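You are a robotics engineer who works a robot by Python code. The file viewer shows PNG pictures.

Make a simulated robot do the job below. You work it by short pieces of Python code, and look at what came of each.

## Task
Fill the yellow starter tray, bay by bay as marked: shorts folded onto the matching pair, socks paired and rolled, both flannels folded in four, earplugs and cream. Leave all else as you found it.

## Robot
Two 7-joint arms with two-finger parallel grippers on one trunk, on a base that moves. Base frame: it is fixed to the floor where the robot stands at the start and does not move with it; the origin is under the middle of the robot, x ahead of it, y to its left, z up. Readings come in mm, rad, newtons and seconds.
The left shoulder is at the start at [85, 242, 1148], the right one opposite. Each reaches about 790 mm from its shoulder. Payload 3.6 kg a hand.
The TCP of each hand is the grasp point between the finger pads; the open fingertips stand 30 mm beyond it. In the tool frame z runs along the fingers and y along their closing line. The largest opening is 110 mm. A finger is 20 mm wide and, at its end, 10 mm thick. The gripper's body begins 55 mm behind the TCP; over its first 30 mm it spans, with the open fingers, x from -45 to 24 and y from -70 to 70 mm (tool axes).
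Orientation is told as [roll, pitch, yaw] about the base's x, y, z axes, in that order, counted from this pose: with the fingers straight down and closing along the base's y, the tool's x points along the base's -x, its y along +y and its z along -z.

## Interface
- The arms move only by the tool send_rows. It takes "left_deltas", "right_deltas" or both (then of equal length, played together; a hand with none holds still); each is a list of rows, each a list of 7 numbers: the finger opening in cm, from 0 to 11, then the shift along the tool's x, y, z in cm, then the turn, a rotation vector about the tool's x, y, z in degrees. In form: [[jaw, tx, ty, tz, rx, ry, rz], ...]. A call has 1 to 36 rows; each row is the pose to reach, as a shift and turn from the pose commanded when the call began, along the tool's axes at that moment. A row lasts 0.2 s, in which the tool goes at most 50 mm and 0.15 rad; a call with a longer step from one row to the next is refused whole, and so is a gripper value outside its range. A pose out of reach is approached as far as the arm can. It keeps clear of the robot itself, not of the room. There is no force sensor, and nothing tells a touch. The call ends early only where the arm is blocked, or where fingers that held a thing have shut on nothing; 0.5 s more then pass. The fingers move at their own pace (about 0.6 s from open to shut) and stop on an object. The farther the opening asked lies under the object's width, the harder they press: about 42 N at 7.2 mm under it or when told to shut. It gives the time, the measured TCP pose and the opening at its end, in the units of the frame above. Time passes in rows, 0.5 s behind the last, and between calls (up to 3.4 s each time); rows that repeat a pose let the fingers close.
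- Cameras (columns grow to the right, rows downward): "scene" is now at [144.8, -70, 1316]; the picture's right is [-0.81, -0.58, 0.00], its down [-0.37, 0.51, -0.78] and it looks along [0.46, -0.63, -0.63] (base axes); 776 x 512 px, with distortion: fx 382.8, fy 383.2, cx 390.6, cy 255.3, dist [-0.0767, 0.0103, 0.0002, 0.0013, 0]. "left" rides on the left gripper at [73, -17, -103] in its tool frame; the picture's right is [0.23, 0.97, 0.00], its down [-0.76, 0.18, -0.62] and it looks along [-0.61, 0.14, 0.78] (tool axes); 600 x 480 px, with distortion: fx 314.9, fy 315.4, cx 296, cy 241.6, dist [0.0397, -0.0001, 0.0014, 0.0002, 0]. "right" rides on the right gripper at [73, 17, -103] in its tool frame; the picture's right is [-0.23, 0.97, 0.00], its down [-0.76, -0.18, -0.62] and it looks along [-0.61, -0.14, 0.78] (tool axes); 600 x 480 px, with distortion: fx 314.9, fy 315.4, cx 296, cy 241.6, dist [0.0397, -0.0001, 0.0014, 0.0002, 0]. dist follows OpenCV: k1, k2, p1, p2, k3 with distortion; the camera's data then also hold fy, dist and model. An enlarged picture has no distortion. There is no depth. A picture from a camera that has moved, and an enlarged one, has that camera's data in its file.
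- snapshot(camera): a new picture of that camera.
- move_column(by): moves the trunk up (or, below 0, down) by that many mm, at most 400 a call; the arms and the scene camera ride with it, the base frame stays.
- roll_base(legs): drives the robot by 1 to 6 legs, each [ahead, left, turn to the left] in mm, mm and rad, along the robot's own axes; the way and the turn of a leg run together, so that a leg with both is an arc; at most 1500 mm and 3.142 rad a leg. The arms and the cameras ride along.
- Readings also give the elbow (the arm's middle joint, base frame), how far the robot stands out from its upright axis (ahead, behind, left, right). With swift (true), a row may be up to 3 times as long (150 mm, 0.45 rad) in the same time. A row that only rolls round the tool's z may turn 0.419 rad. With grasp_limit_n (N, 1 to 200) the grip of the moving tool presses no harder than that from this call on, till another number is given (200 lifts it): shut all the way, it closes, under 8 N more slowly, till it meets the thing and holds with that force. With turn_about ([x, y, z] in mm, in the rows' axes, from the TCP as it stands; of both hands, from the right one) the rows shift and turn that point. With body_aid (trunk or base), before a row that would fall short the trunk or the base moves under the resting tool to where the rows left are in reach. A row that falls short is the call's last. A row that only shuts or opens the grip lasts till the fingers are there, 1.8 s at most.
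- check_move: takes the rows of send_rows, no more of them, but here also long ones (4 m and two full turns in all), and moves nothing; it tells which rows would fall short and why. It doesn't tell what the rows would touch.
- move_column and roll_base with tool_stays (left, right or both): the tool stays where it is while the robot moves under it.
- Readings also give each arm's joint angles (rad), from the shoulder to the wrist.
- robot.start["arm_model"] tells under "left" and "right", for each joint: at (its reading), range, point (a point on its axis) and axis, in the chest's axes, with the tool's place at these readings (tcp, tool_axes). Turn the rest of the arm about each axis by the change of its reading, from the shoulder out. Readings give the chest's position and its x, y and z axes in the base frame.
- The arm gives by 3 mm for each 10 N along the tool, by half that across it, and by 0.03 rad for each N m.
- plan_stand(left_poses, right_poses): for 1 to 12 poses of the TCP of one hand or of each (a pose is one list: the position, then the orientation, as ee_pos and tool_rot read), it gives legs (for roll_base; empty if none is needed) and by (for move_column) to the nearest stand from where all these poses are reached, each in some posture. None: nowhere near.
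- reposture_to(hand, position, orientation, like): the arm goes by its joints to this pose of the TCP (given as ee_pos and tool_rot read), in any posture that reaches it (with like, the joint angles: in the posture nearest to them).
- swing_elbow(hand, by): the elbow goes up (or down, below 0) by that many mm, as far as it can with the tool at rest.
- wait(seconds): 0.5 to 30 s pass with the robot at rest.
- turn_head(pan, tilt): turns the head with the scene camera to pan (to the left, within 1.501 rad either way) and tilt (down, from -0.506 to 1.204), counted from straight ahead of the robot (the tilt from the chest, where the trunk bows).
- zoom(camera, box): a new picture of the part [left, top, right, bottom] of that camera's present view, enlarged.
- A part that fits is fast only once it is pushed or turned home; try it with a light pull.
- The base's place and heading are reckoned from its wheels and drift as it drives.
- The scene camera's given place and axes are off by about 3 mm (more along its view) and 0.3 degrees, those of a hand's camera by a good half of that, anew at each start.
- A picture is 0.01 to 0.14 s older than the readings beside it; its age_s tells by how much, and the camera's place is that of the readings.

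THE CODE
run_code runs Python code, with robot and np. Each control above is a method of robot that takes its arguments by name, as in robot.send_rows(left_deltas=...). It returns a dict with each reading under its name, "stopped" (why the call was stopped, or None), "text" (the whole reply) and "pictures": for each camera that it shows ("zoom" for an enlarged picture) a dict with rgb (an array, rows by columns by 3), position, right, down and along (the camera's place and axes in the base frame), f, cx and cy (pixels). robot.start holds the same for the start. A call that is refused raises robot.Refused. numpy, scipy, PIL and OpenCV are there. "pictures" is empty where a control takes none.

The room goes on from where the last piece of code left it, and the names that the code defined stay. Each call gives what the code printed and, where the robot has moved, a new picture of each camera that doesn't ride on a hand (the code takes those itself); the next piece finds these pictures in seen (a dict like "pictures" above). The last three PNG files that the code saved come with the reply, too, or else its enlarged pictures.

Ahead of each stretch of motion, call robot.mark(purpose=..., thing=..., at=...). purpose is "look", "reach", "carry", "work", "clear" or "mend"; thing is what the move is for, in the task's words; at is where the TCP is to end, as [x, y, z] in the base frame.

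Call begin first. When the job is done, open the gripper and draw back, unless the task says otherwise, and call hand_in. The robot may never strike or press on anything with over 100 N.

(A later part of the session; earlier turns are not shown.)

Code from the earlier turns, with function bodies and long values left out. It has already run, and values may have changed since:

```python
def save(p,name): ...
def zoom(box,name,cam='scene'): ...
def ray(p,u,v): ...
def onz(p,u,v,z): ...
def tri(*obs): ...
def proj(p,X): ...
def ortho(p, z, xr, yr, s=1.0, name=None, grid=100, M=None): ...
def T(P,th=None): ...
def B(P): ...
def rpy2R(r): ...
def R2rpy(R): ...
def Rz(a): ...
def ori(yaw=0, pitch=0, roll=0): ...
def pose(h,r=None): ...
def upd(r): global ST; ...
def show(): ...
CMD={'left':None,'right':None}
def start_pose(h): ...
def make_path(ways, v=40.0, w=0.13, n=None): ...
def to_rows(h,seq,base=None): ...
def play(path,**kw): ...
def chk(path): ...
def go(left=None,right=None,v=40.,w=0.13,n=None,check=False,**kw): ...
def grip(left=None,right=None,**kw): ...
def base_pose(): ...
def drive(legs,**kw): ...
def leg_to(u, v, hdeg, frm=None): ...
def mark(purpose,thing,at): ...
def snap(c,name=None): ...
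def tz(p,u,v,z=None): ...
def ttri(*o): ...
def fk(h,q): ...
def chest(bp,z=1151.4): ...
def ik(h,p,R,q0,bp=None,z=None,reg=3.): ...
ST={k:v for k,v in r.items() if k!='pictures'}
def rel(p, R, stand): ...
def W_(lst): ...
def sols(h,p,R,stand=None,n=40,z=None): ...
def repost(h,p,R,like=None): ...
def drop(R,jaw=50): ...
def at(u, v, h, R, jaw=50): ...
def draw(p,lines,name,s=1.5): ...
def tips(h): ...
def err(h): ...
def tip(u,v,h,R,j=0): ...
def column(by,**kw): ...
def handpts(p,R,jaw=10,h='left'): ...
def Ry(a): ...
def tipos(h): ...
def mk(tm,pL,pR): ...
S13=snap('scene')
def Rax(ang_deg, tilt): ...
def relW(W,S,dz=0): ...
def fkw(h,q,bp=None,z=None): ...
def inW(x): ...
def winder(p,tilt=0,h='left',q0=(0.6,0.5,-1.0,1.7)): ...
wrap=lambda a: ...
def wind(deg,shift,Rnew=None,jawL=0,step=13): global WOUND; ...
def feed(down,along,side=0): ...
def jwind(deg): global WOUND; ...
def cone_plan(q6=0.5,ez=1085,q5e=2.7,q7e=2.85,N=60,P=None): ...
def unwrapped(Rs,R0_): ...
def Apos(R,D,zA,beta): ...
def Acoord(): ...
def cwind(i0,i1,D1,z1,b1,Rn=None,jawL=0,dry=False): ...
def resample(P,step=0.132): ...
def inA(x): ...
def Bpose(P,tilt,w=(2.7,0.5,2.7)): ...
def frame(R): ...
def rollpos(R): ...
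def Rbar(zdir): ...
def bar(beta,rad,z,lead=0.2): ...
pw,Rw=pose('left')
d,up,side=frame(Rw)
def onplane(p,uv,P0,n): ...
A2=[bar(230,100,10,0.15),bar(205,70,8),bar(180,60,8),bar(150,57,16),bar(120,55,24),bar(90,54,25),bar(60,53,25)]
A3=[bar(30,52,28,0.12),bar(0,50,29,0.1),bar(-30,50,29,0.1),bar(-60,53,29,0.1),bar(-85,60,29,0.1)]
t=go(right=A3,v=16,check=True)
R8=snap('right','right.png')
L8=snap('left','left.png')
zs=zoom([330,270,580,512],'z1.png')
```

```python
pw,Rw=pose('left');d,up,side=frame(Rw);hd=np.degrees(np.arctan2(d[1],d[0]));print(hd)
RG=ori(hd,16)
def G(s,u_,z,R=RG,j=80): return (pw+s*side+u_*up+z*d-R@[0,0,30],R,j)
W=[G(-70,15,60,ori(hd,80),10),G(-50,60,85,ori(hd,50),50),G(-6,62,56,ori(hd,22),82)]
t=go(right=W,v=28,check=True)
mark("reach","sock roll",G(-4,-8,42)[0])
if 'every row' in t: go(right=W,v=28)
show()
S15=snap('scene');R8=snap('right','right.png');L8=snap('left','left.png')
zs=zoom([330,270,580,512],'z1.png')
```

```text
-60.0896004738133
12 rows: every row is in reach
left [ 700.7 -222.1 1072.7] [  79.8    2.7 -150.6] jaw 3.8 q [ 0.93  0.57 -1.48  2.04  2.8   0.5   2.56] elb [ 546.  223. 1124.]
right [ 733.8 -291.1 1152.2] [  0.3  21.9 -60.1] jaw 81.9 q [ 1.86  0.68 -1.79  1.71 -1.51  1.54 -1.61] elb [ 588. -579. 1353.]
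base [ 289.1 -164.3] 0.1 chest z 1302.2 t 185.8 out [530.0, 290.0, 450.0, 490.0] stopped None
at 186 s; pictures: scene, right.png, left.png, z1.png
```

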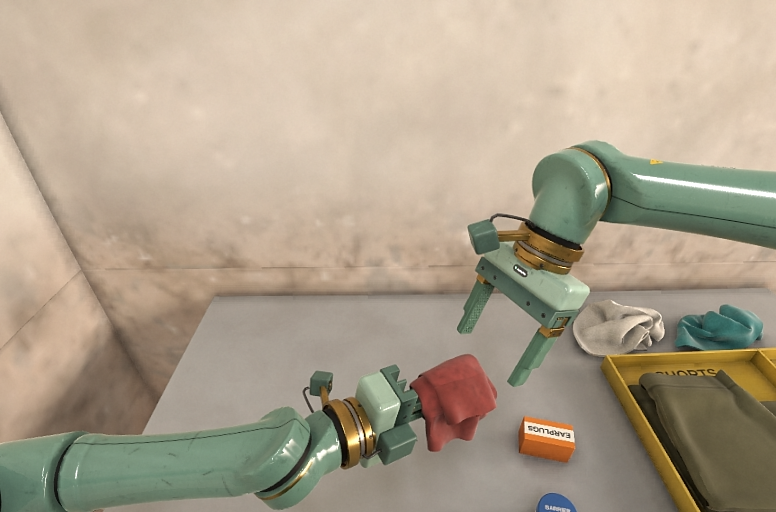

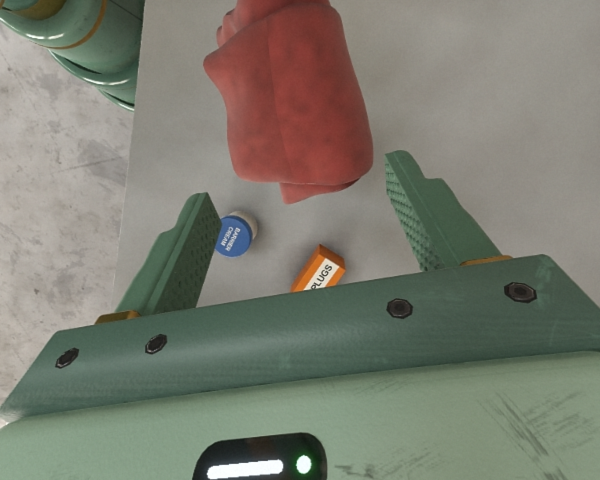

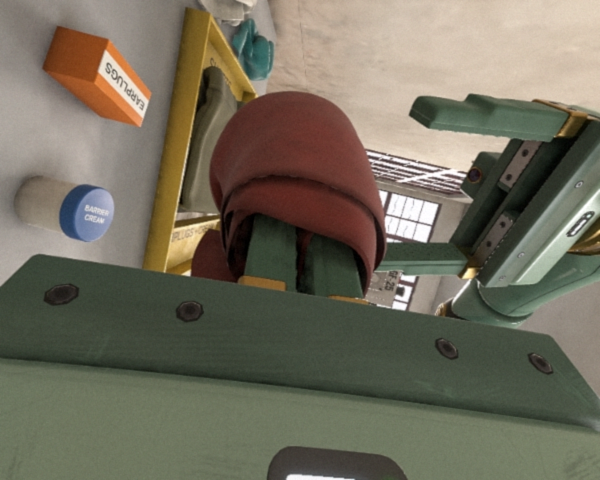

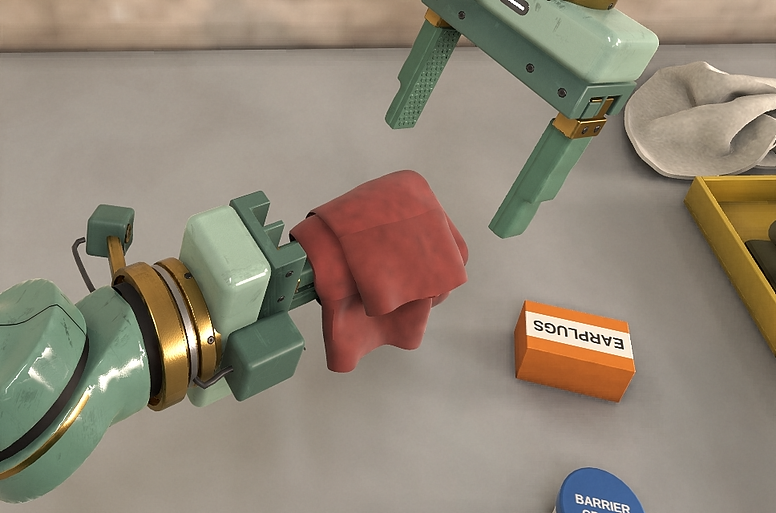

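```python
pr,Rr=pose('right')
for y in (-46,46): print('told tip',inA(pr+Rr@[0,y,30]))
x,e=ttri((zs,400,122),(L8,414,112));print('far tip seen',inA(x),e)
for n,a,b in [('outer cuff tip-side corner',(463,281),(238,177)),('outer cuff body-side corner',(370,314),(204,63)),('far end',(418,172),(371,165))]:
    x,e=ttri((zs,*a),(R8,*b));print(n,inA(x),e)
draw(L8,tips('right'),'a.png')
```

```text
told tip {'side': -51, 'up': 62, 'z': 55}
told tip {'side': 41, 'up': 63, 'z': 55}
far tip seen {'side': 39, 'up': 53, 'z': 59} [2.8, 2.8]
outer cuff tip-side corner {'side': -45, 'up': 5, 'z': 54} [2.6, 2.6]
outer cuff body-side corner {'side': -42, 'up': 6, 'z': -12} [4.3, 4.3]
far end {'side': 31, 'up': 20, 'z': 68} [6.9, 6.9]
at 186 s; pictures: a.png
```

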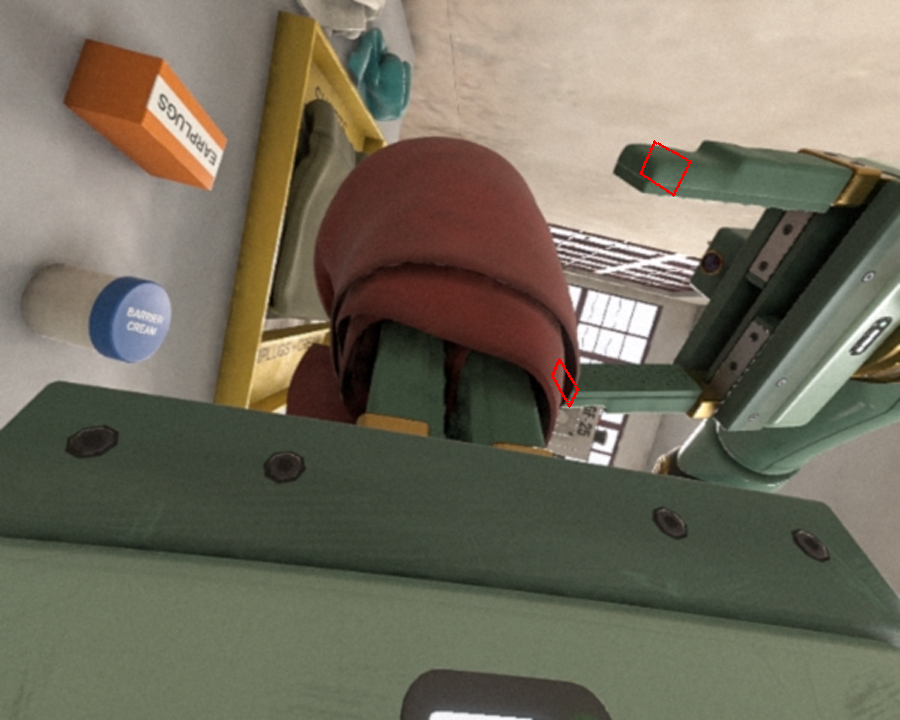

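```python
go(right=[G(-4,40,46,ori(hd,18),104),G(-2,-5,39,RG,104)],v=20)
grip(right=0,grasp_limit_n=14);show();print(err('right'),err('left'))
S15=snap('scene');R8=snap('right','right.png');L8=snap('left','left.png')
zs=zoom([330,270,580,512],'z1.png')
```

```text
left [ 697.6 -223.2 1072.7] [  79.9    2.5 -151.3] jaw 3.8 q [ 0.94  0.57 -1.48  2.05  2.8   0.48  2.57] elb [ 546.  222. 1125.]
right [ 723.5 -260.6 1089.9] [  0.7  15.9 -60. ] jaw 38.8 q [ 1.79  0.58 -1.87  1.76 -1.64  1.39 -1.4 ] elb [ 607. -553. 1337.]
base [ 289.2 -164.3] 0.1 chest z 1302.7 t 193.2 out [510.0, 290.0, 450.0, 460.0] stopped None
[1.8 1.9 0.1] [-2.4 -1.2  0.7]
at 194 s; pictures: scene, right.png, left.png, z1.png
```

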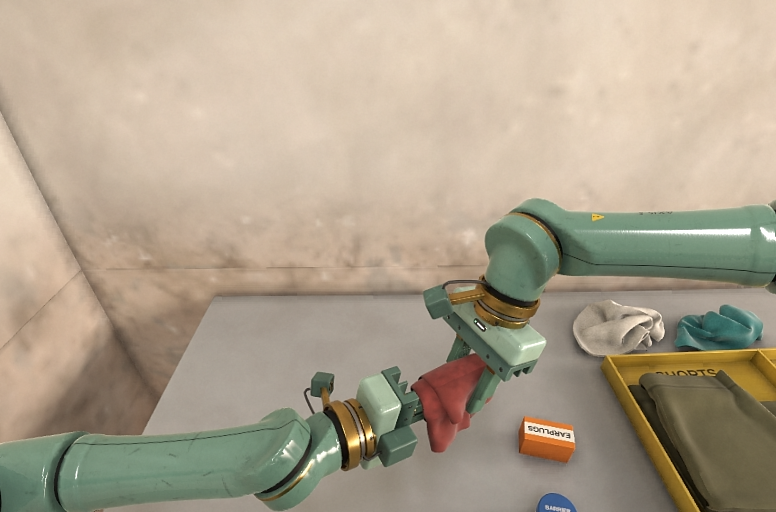

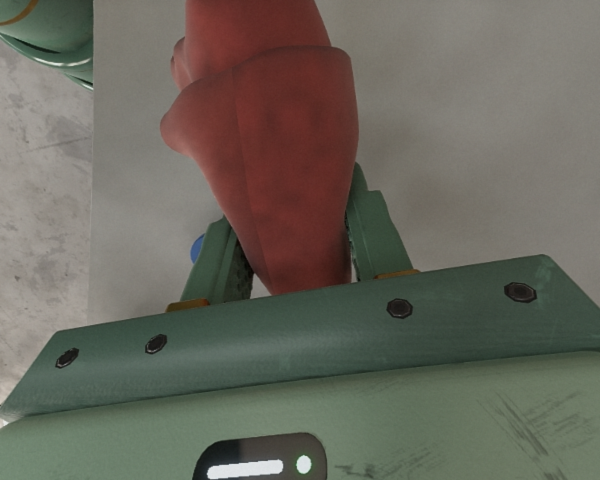

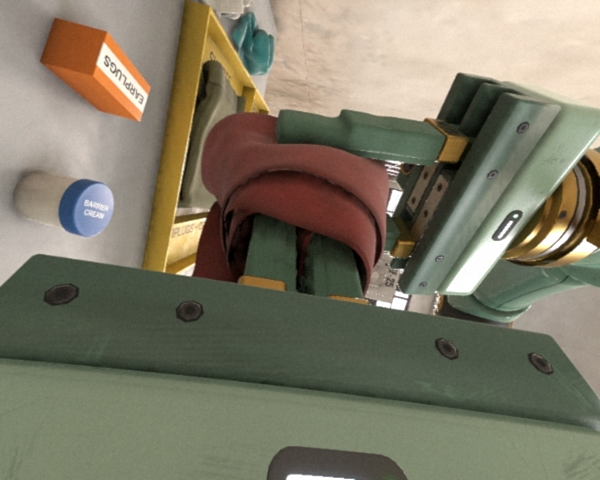

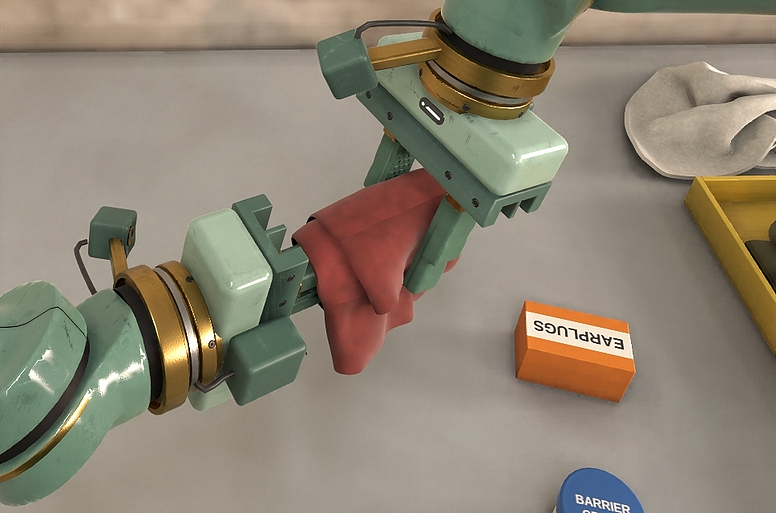

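```python
pr,Rr=CMD['right']
go(right=[(pr+8*side+2*d,Rr,0)],n=2);show();print(err('right'),err('left'))
R8=snap('right','right.png');L8=snap('left','left.png')
```

```text
left [ 701.5 -221.8 1072.5] [  79.8    2.8 -150.3] jaw 3.8 q [ 0.93  0.57 -1.48  2.04  2.8   0.5   2.56] elb [ 546.  222. 1124.]
right [ 728.7 -259.2 1089.5] [ -0.1  15.9 -60.3] jaw 38.1 q [ 1.79  0.56 -1.87  1.73 -1.63  1.4  -1.43] elb [ 610. -547. 1336.]
base [ 289.2 -164.3] 0.1 chest z 1302.6 t 194.7 out [520.0, 290.0, 450.0, 450.0] stopped None
[-0.9  1.1  0. ] [1.5 0.2 0.5]
at 195 s; pictures: scene, right.png, left.png
```

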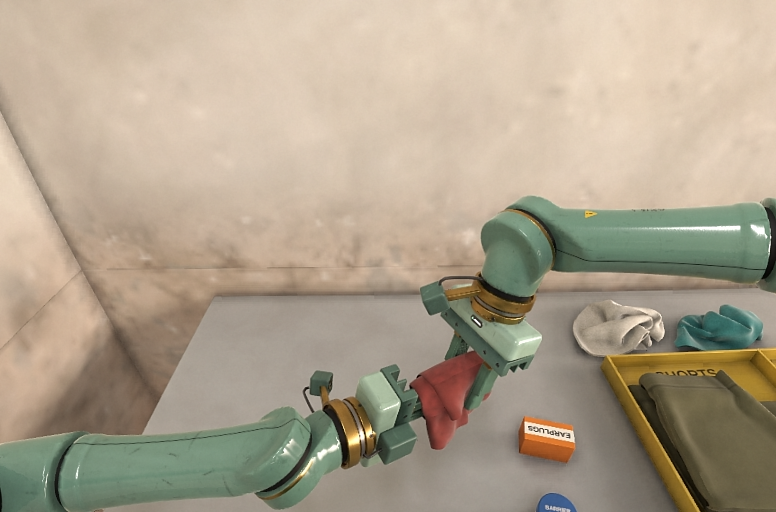

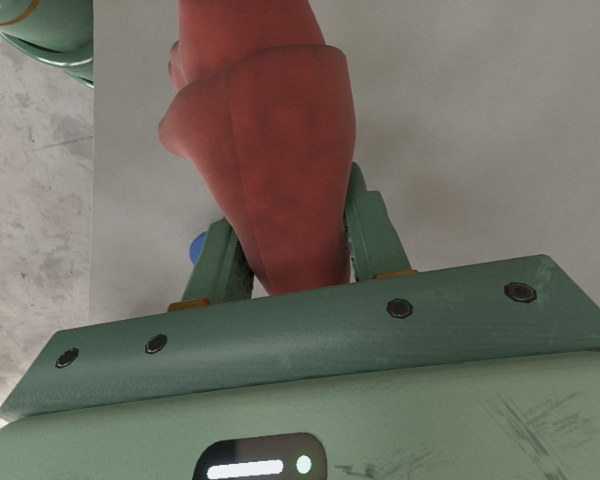

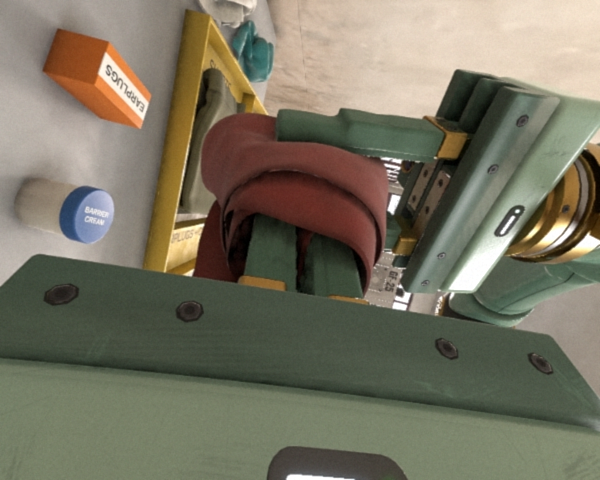

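```python
mark("clear","sock roll, winding fingers out",pw-90*d)
pl,Rl=start_pose('left')
print(chk(make_path({'left':[(pl-95*d,Rl,8)]},v=15)))
grip(left=8);print(ST['left_gripper_width'],ST['right_gripper_width'])
go(left=[(pl-16*d,Rl,8)],n=3);show();print(err('right'),err('left'))
S15=snap('scene');R8=snap('right','right.png');L8=snap('left','left.png')
zs=zoom([330,270,580,512],'z1.png')
```

```text
every row is in reach
8.4 36.0
STOPPED stopped in row 3 (left hand): the held thing left the tool; the commanded pose is now the measured one
left [ 693.8 -208.8 1075.7] [  79.8    2.8 -150.7] jaw 7.7 q [ 0.93  0.62 -1.48  2.09  2.8   0.49  2.56] elb [ 540.  236. 1128.]
right [ 729.  -259.4 1089. ] [  0.1  16.2 -59.8] jaw 26.9 q [ 1.78  0.56 -1.87  1.73 -1.63  1.4  -1.44] elb [ 610. -548. 1335.]
base [ 289.1 -164.3] 0.1 chest z 1302.6 t 197.4 out [520.0, 290.0, 460.0, 460.0] stopped stopped in row 3 (left hand): the held thing left the tool; the commanded pose is now the measured one
Traceback (most recent call last):
  File "code90", line 5, in <module>
    go(left=[(pl-16*d,Rl,8)],n=3);show();print(err('right'),err('left'))
                                                            ~~~^^^^^^^^
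  File "code21", line 2, in err
    def err(h): return (pose(h)[0]-CMD[h][0]).round(1)
                                   ~~~~~~^^^
TypeError: 'NoneType' object is not subscriptable
at 198 s; pictures: scene
```

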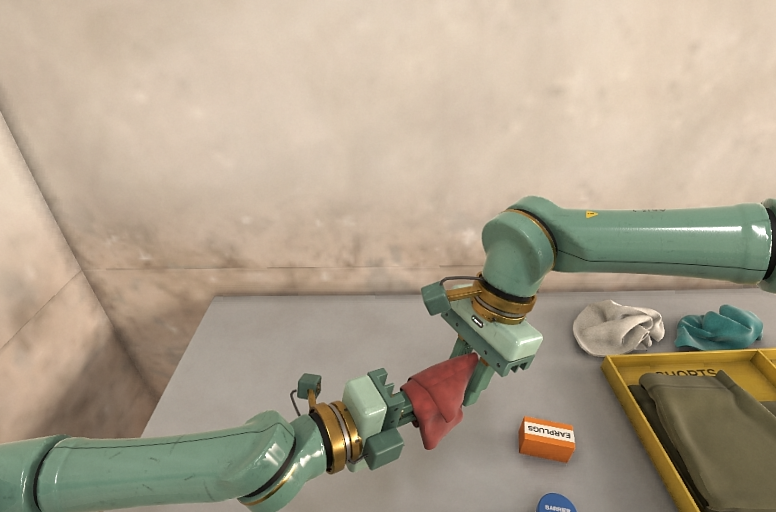

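```python
def err(h): return None if CMD[h] is None else (pose(h)[0]-CMD[h][0]).round(1)
S15=snap('scene');R8=snap('right','right.png');L8=snap('left','left.png')
zs=zoom([330,270,580,512],'z1.png')
```

```text
at 198 s; pictures: right.png, left.png, z1.png
```

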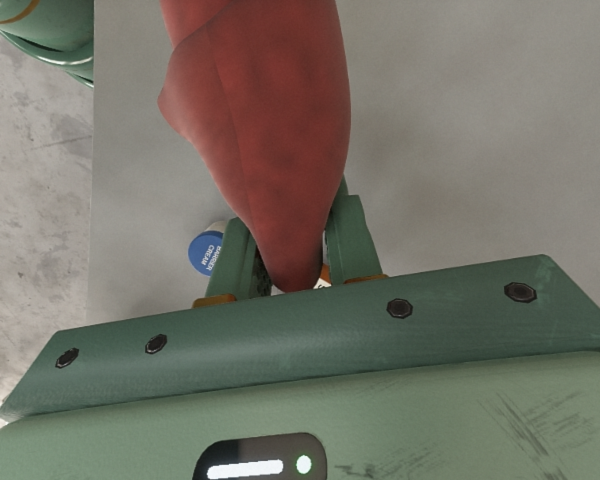

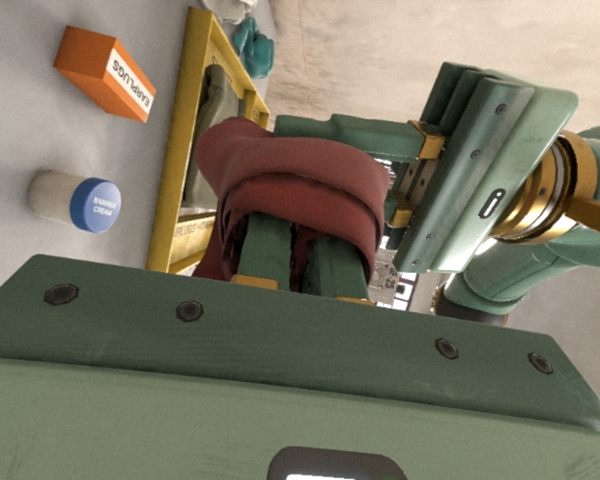

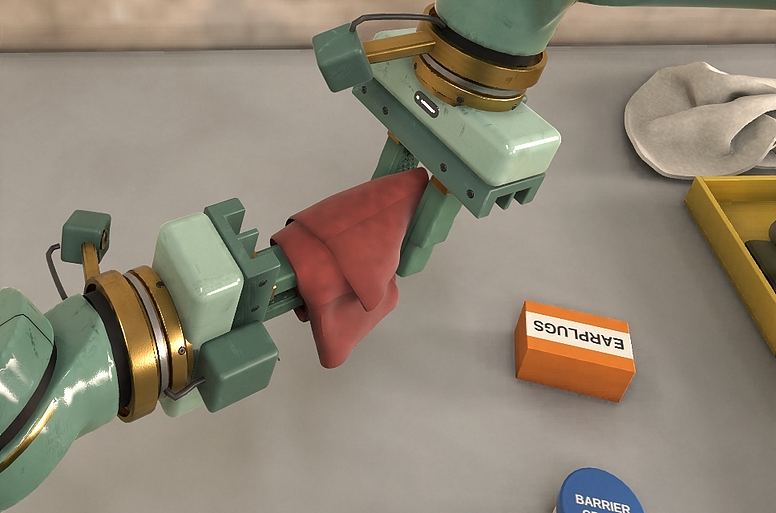

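```python
mark("mend","sock roll, firmer grip",pose('right')[0]-10*d)
pr,Rr=CMD['right']
grip(right=50)
go(right=[(pr-11*d-1.5*side+[0,0,-4],Rr,50)],n=1)
grip(right=0,grasp_limit_n=200);show();print(err('right'))
S15=snap('scene');R8=snap('right','right.png');L8=snap('left','left.png')
zs=zoom([330,270,580,512],'z1.png')
```

```text
left [ 692.7 -206.2 1075.7] [  79.7    2.9 -150.9] jaw 7.7 q [ 0.93  0.63 -1.48  2.1   2.8   0.48  2.56] elb [ 538.  238. 1129.]
right [ 722.9 -252.9 1086.4] [ -0.2  15.7 -60. ] jaw 15.7 q [ 1.78  0.55 -1.87  1.74 -1.64  1.4  -1.4 ] elb [ 613. -544. 1335.]
base [ 289.2 -164.3] 0.1 chest z 1302.6 t 201.4 out [510.0, 290.0, 470.0, 450.0] stopped None
[-0.1 -1.3 -1. ]
at 204 s; pictures: scene, right.png, left.png, z1.png
```

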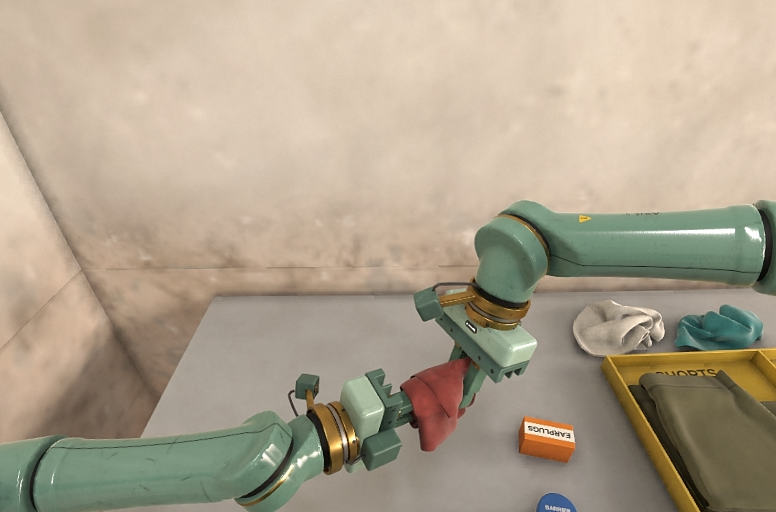

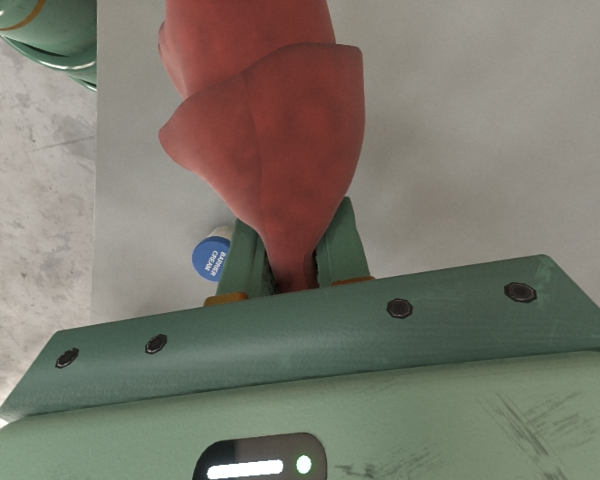

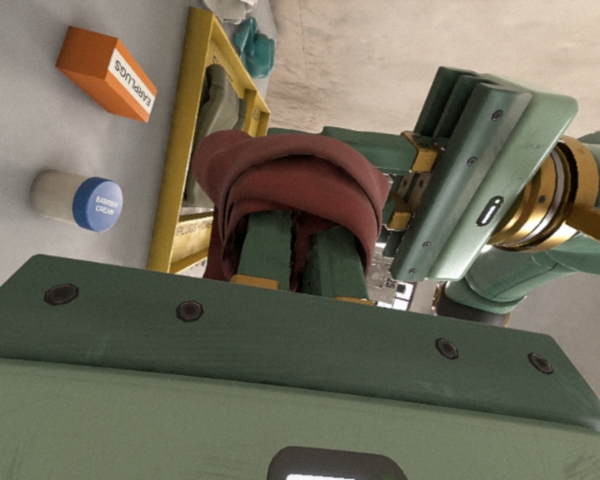

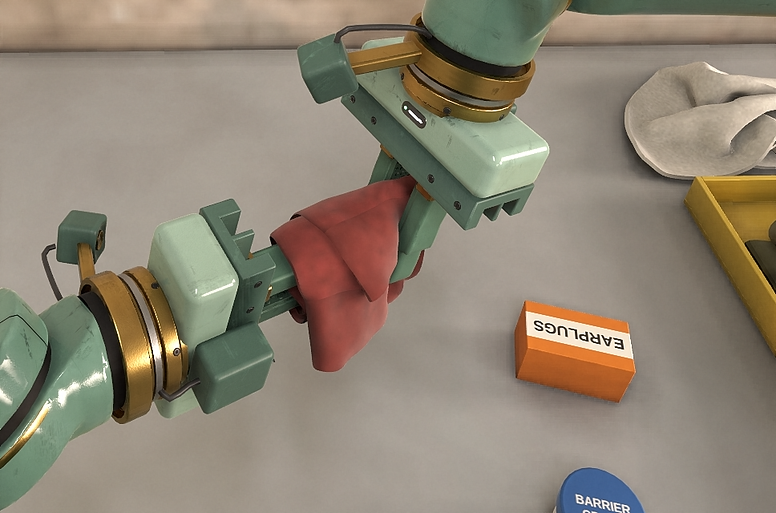

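```python
pl,Rl=start_pose('left')
go(left=[(pl-18*d,Rl@Rz(np.radians(18)),8)],n=4);show();print(err('right'),err('left'))
S15=snap('scene');R8=snap('right','right.png');L8=snap('left','left.png')
zs=zoom([330,270,580,512],'z1.png')
```

```text
left [ 685.4 -194.9 1078.7] [  79.2   20.2 -154.1] jaw 7.3 q [ 1.01  0.68 -1.57  2.14  2.66  0.51  2.43] elb [ 543.  251. 1148.]
right [ 721.1 -248.6 1087.8] [  0.2  16.4 -59.8] jaw 13.6 q [ 1.78  0.55 -1.86  1.75 -1.64  1.39 -1.39] elb [ 613. -543. 1334.]
base [ 289.2 -164.3] 0.1 chest z 1302.7 t 208.7 out [510.0, 290.0, 480.0, 450.0] stopped None
[-1.9  3.   0.4] [ 1.6 -4.1 -0.2]
at 211 s; pictures: scene, right.png, left.png, z1.png
```

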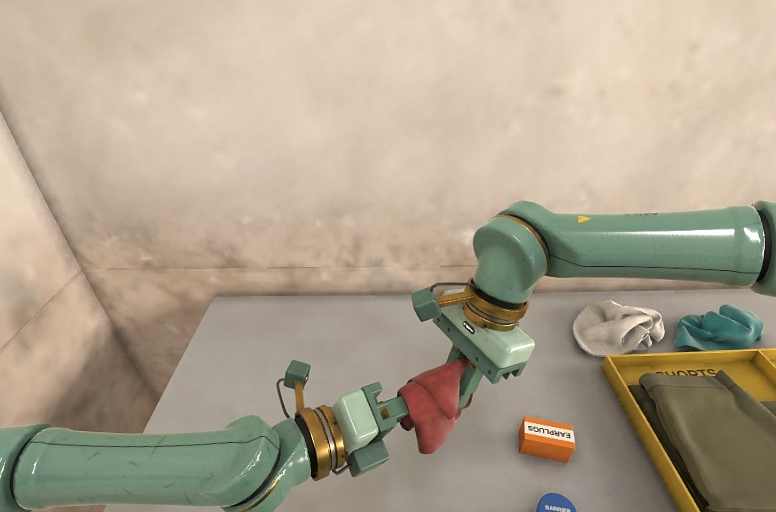

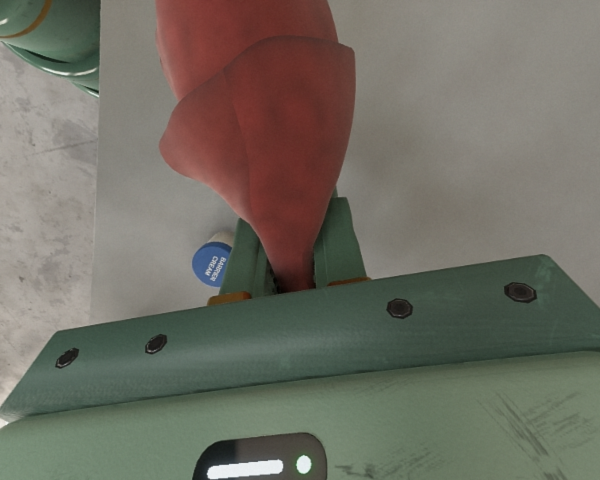

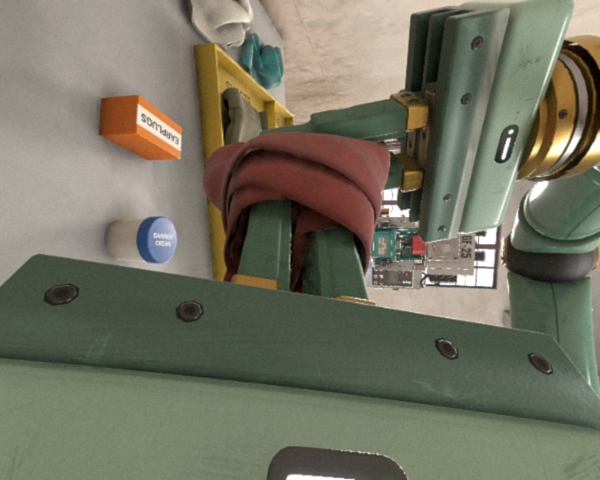

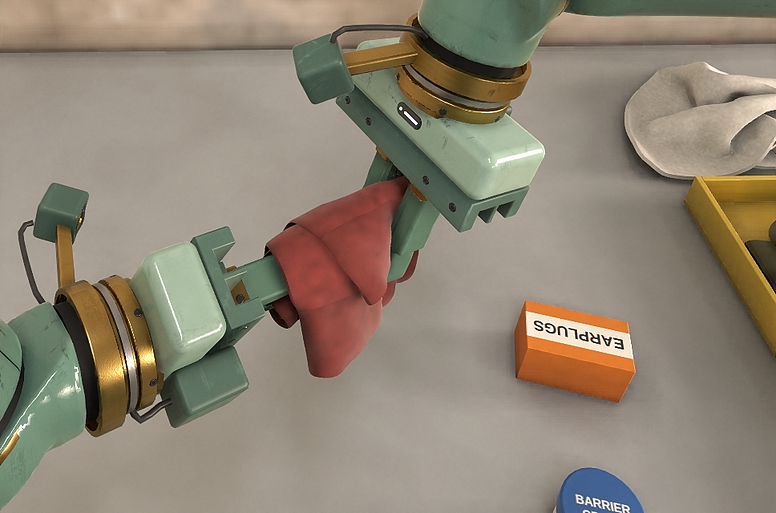

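```python
pl,Rl=start_pose('left')
go(left=[(pl-22*d,Rl@Rz(np.radians(15)),8)],n=5);show();print(err('right'),err('left'))
S15=snap('scene');R8=snap('right','right.png');L8=snap('left','left.png')
zs=zoom([300,270,550,512],'z1.png')
```

```text
left [ 674.1 -174.9 1083.1] [  77.3   35.1 -157.6] jaw 8.0 q [ 1.06  0.75 -1.64  2.21  2.58  0.53  2.26] elb [ 539.  270. 1166.]
right [ 722.  -250.3 1086.8] [  0.   16.1 -59.8] jaw 13.6 q [ 1.78  0.55 -1.86  1.75 -1.64  1.39 -1.39] elb [ 613. -544. 1334.]
base [ 289.2 -164.3] 0.1 chest z 1302.7 t 212.3 out [510.0, 290.0, 500.0, 450.0] stopped None
[-1.   1.3 -0.6] [ 1.  -2.9  0.3]
at 212 s; pictures: scene, right.png, left.png, z1.png
```

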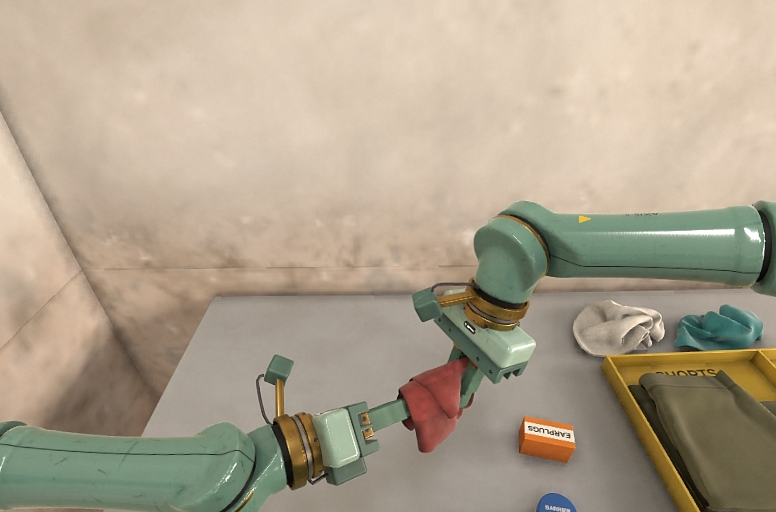

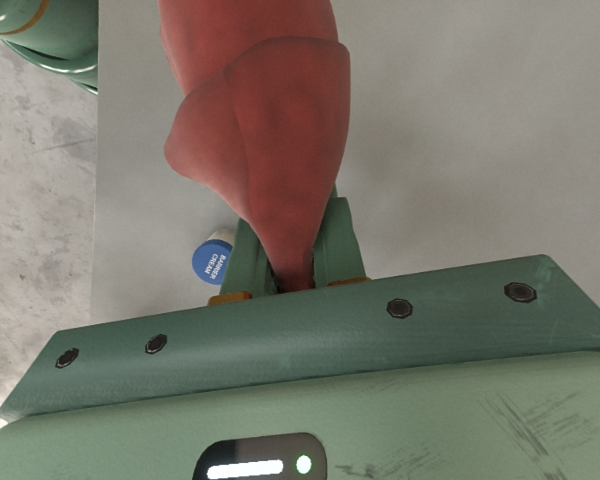

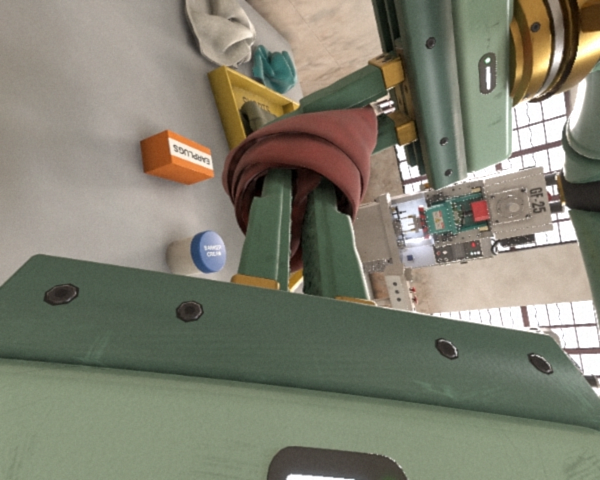

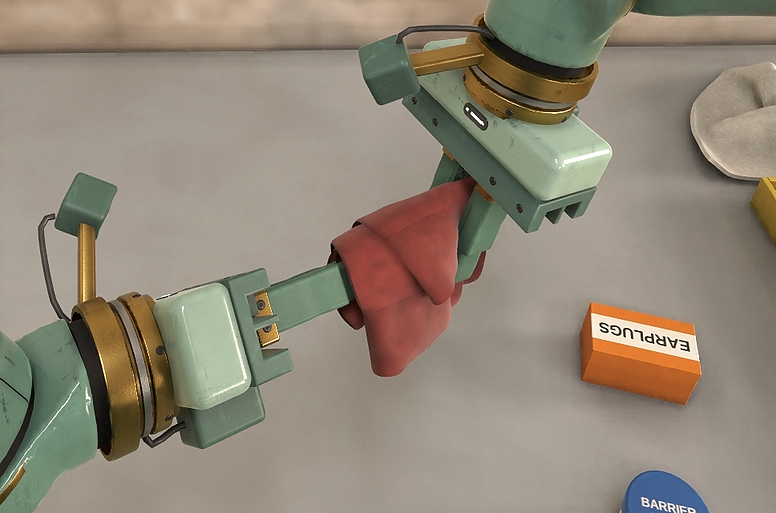

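```python
pl,Rl=start_pose('left')
mark("clear","sock roll, winding fingers out",pl-55*d)
go(left=[(pl-55*d,Rl,8)],v=14);show();print(err('right'),err('left'))
S15=snap('scene');R8=snap('right','right.png');L8=snap('left')
zl=zoom([200,60,420,240],'z2.png','left')
zs=zoom([330,300,550,500],'z1.png')
```

```text
left [ 647.1 -127.9 1092.4] [  77.3   35.1 -157.6] jaw 8.0 q [ 1.01  0.95 -1.62  2.35  2.54  0.47  2.29] elb [ 498.  314. 1180.]
right [ 721.9 -250.4 1086.8] [  0.   16.1 -59.8] jaw 13.6 q [ 1.78  0.55 -1.86  1.75 -1.64  1.39 -1.39] elb [ 613. -544. 1334.]
base [ 289.2 -164.3] 0.1 chest z 1302.7 t 213.8 out [510.0, 290.0, 540.0, 450.0] stopped None
[-1.   1.2 -0.6] [ 1.1 -2.8 -0.1]
at 214 s; pictures: scene, right.png, z2.png, z1.png
```

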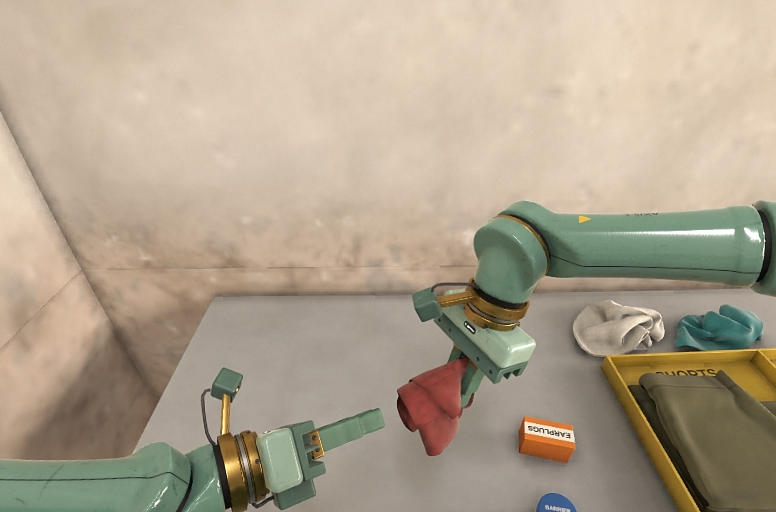

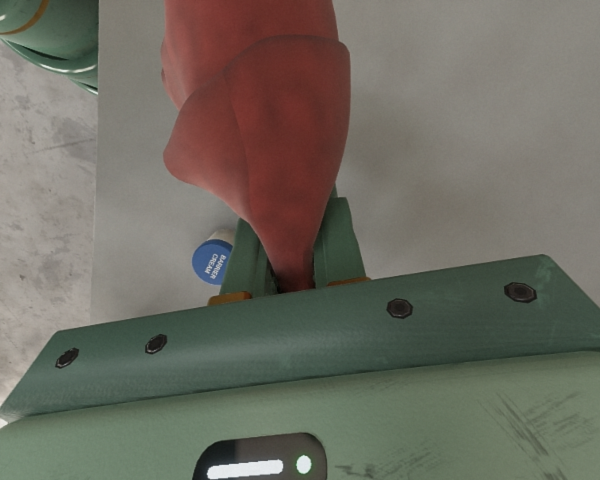

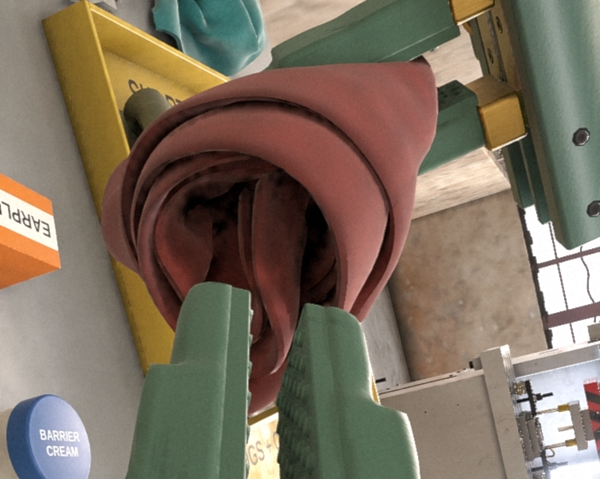

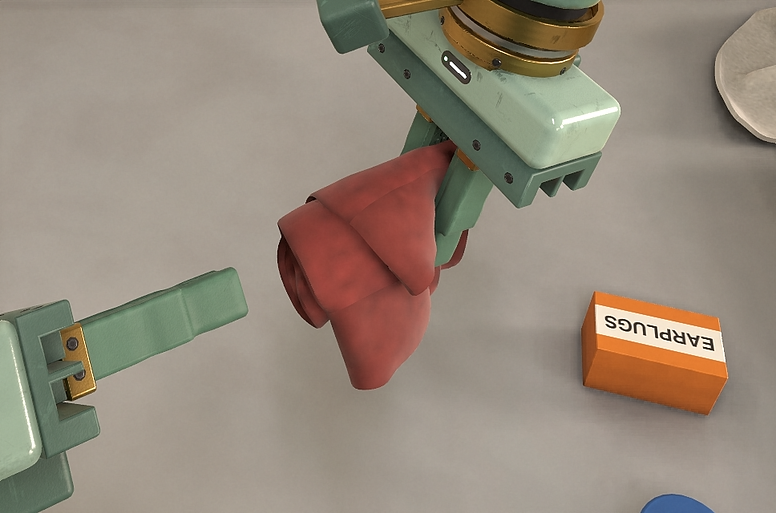

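```python
CMD['left']=CMD['right']=None
p=np.array([735.,110,1060]);R=ori(-50)
q,e=ik('left',p,R,np.array([1.4,0.8,-1.6,1.9,1.6,-1.5,1.2]),reg=1.0);print(q.round(2),e)
mark("carry","sock roll",[618,-1105,1000])
repost('left',p,R,q)
SE=(275,-905,-38)
drive([leg_to(*SE)]);upd(robot.turn_head(pan=0.35,tilt=0.95));show()
S16=snap('scene');R8=snap('right','right.png');L8=snap('left','left.png')
```

```text
[ 1.5   0.96 -1.56  1.85  2.03 -1.81  0.59] 0.006306938294506102
left [ 795.3 -965.2 1060.2] [ -0.3   0.1 -87.5] jaw 8.0 q [ 1.51  0.96 -1.57  1.85  2.04 -1.8   0.58] elb [ 761. -678. 1276.]
right [  564.6 -1243.5  1086.5] [  0.   16.4 -96.7] jaw 12.2 q [ 1.78  0.55 -1.86  1.74 -1.63  1.39 -1.42] elb [  299. -1409.  1334.]
base [ 276.7 -912.3] -37.2 chest z 1303.1 t 222.3 out [510.0, 320.0, 550.0, 450.0] stopped None
at 222 s; pictures: scene, right.png, left.png
```

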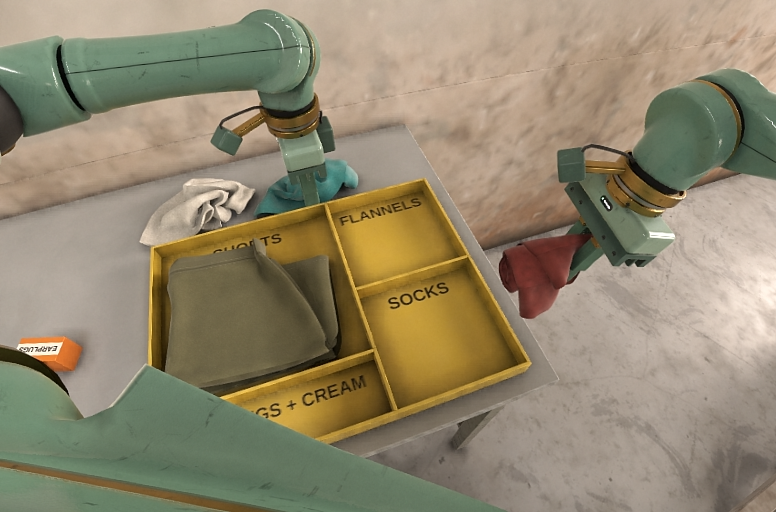

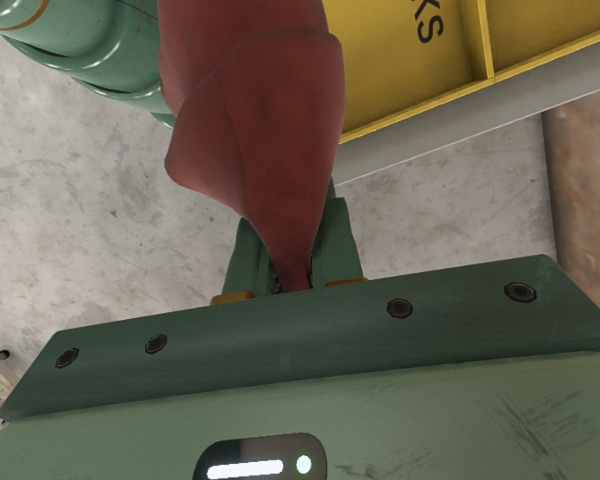

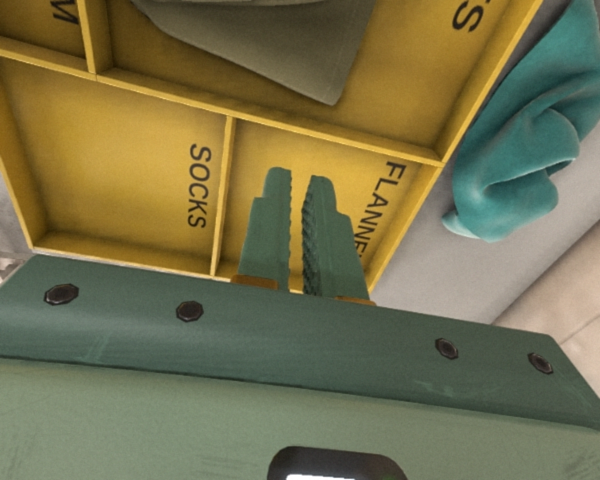

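```python
for uv in [(358,288),(467,256),(530,365),(393,414),(151,248),(426,179)]: print(uv,tz(S16,*uv,843))
RP=Rax(-5,12)@ori(-95,10)
W=[tip(610,-1175,170,ori(-96,14)),tip(628,-1150,85,RP),tip(620,-1150,36,RP)]
t=go(right=W,v=25,check=True)
if 'every row' in t: go(right=W,v=25)
show();print(err('right'))
S17=snap('scene');R8=snap('right','right.png');L8=snap('left','left.png')
zs=zoom([340,230,580,430],'z1.png')
```

```text
(358, 288) [  738.5 -1007.4   843. ]
(467, 256) [  745.3 -1228.2   843. ]
(530, 365) [  512.7 -1238.5   843. ]
(393, 414) [  507.7 -1001.9   843. ]
(151, 248) [ 954.4 -624.9  843. ]
(426, 179) [  971.4 -1227.3   843. ]
12 rows: every row is in reach
left [ 795.4 -965.2 1060.1] [ -0.3   0.1 -87.5] jaw 8.0 q [ 1.51  0.96 -1.57  1.85  2.04 -1.8   0.58] elb [ 761. -678. 1276.]
right [  613.8 -1156.1   868.8] [ 11.9   9.7 -92.8] jaw 12.2 q [ 1.35  0.19 -2.03  1.47 -2.13  0.92 -0.95] elb [  376. -1335.  1202.]
base [ 276.7 -912.3] -37.2 chest z 1303.1 t 225.9 out [500.0, 320.0, 550.0, 350.0] stopped None
[ 0.4 -1.4  0.1]
at 226 s; pictures: scene, right.png, left.png, z1.png
```

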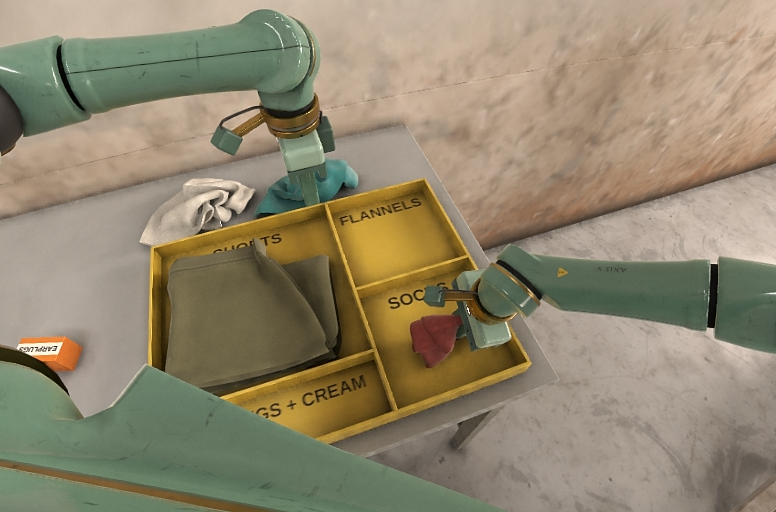

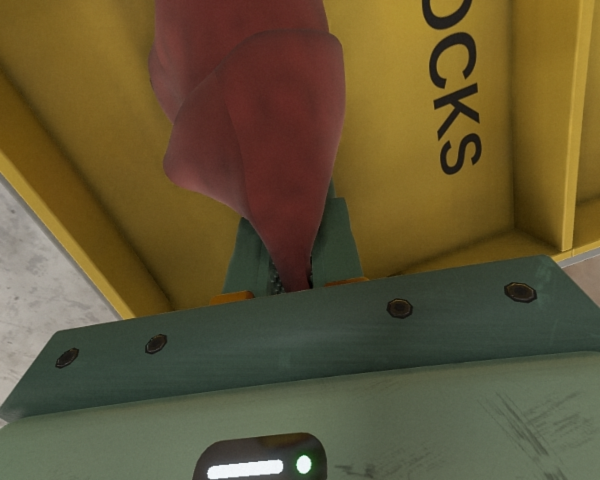

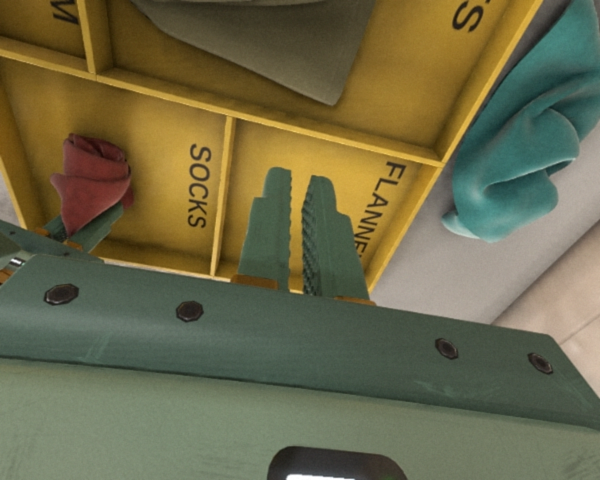

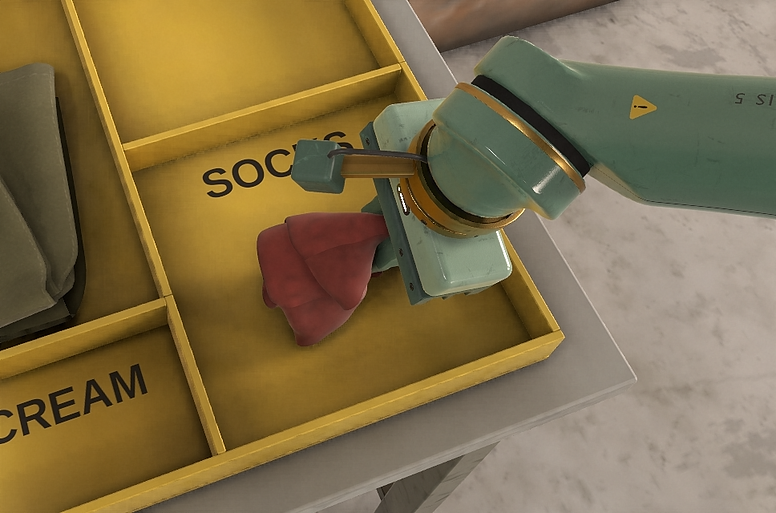

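```python
go(right=[tip(617,-1150,24,RP)],n=2);print(err('right'))
pr,Rr=CMD['right']
mark("clear","sock roll",pr+[0,-20,130])
go(right=[(pr,Rr,62)],n=4)
go(right=[(pr-45*Rr[:,2]+[0,-10,0],Rr,78),(pr+[-30,-70,160],ori(-90,10),78)],v=30);show()
S17=snap('scene');R8=snap('right','right.png');L8=snap('left')
zl=zoom([20,90,180,240],'z2.png','left')
zs=zoom([380,290,500,390],'z1.png')
```

```text
[ 0.7 -2.   2. ]
left [ 795.3 -965.3 1060.1] [ -0.3   0.1 -87.5] jaw 8.0 q [ 1.51  0.96 -1.57  1.85  2.04 -1.8   0.58] elb [ 761. -678. 1276.]
right [  580.8 -1226.   1017.6] [  0.2  10.  -90.5] jaw 77.0 q [ 1.7   0.39 -1.98  1.66 -1.74  1.28 -1.39] elb [  342. -1386.  1311.]
base [ 276.7 -912.3] -37.2 chest z 1303.1 t 235.4 out [510.0, 320.0, 550.0, 410.0] stopped None
at 235 s; pictures: scene, right.png, z2.png, z1.png
```

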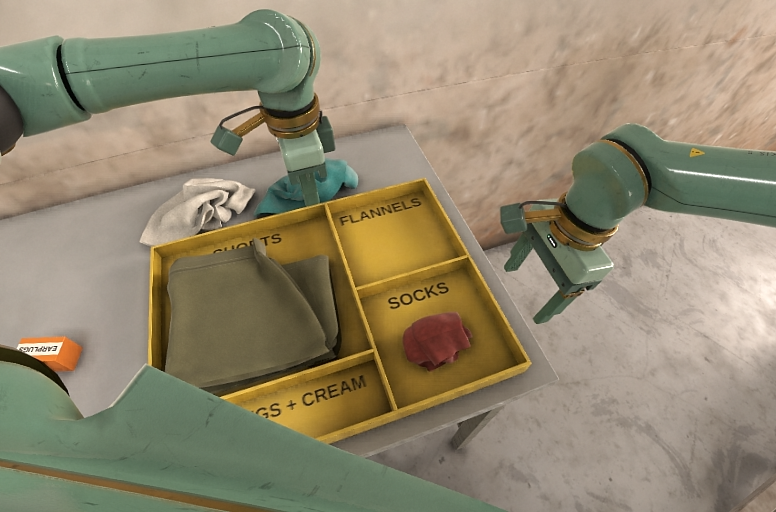

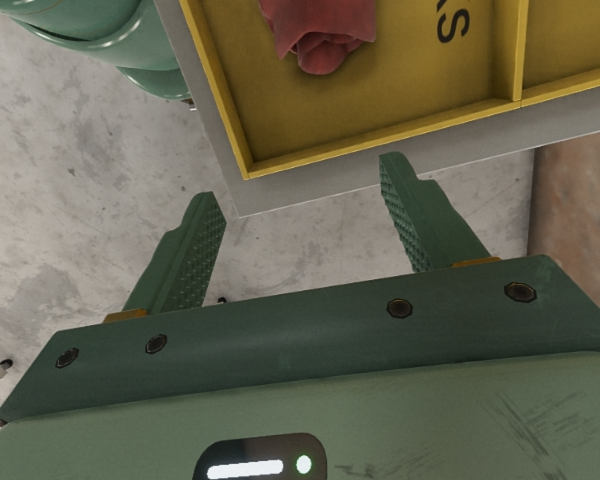

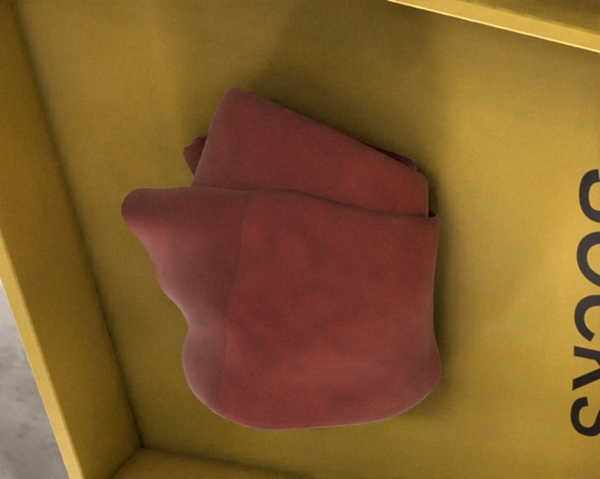

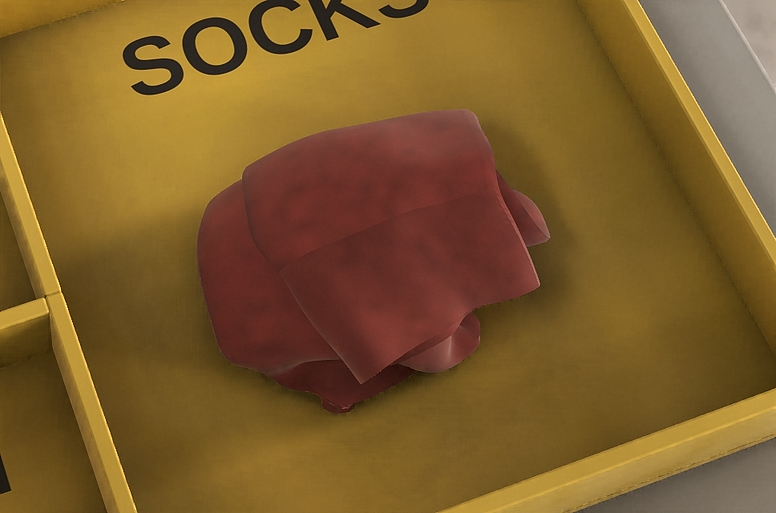

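```python
zw=zoom([130,165,270,255],'z1.png');zt=zoom([430,0,600,250],'z2.png','left')
ortho(S13,815,(940,1200),(-1130,-560),1.8,'o.png',M=B,grid=50);
```

```text
at 235 s; pictures: z1.png, z2.png, o.png
```

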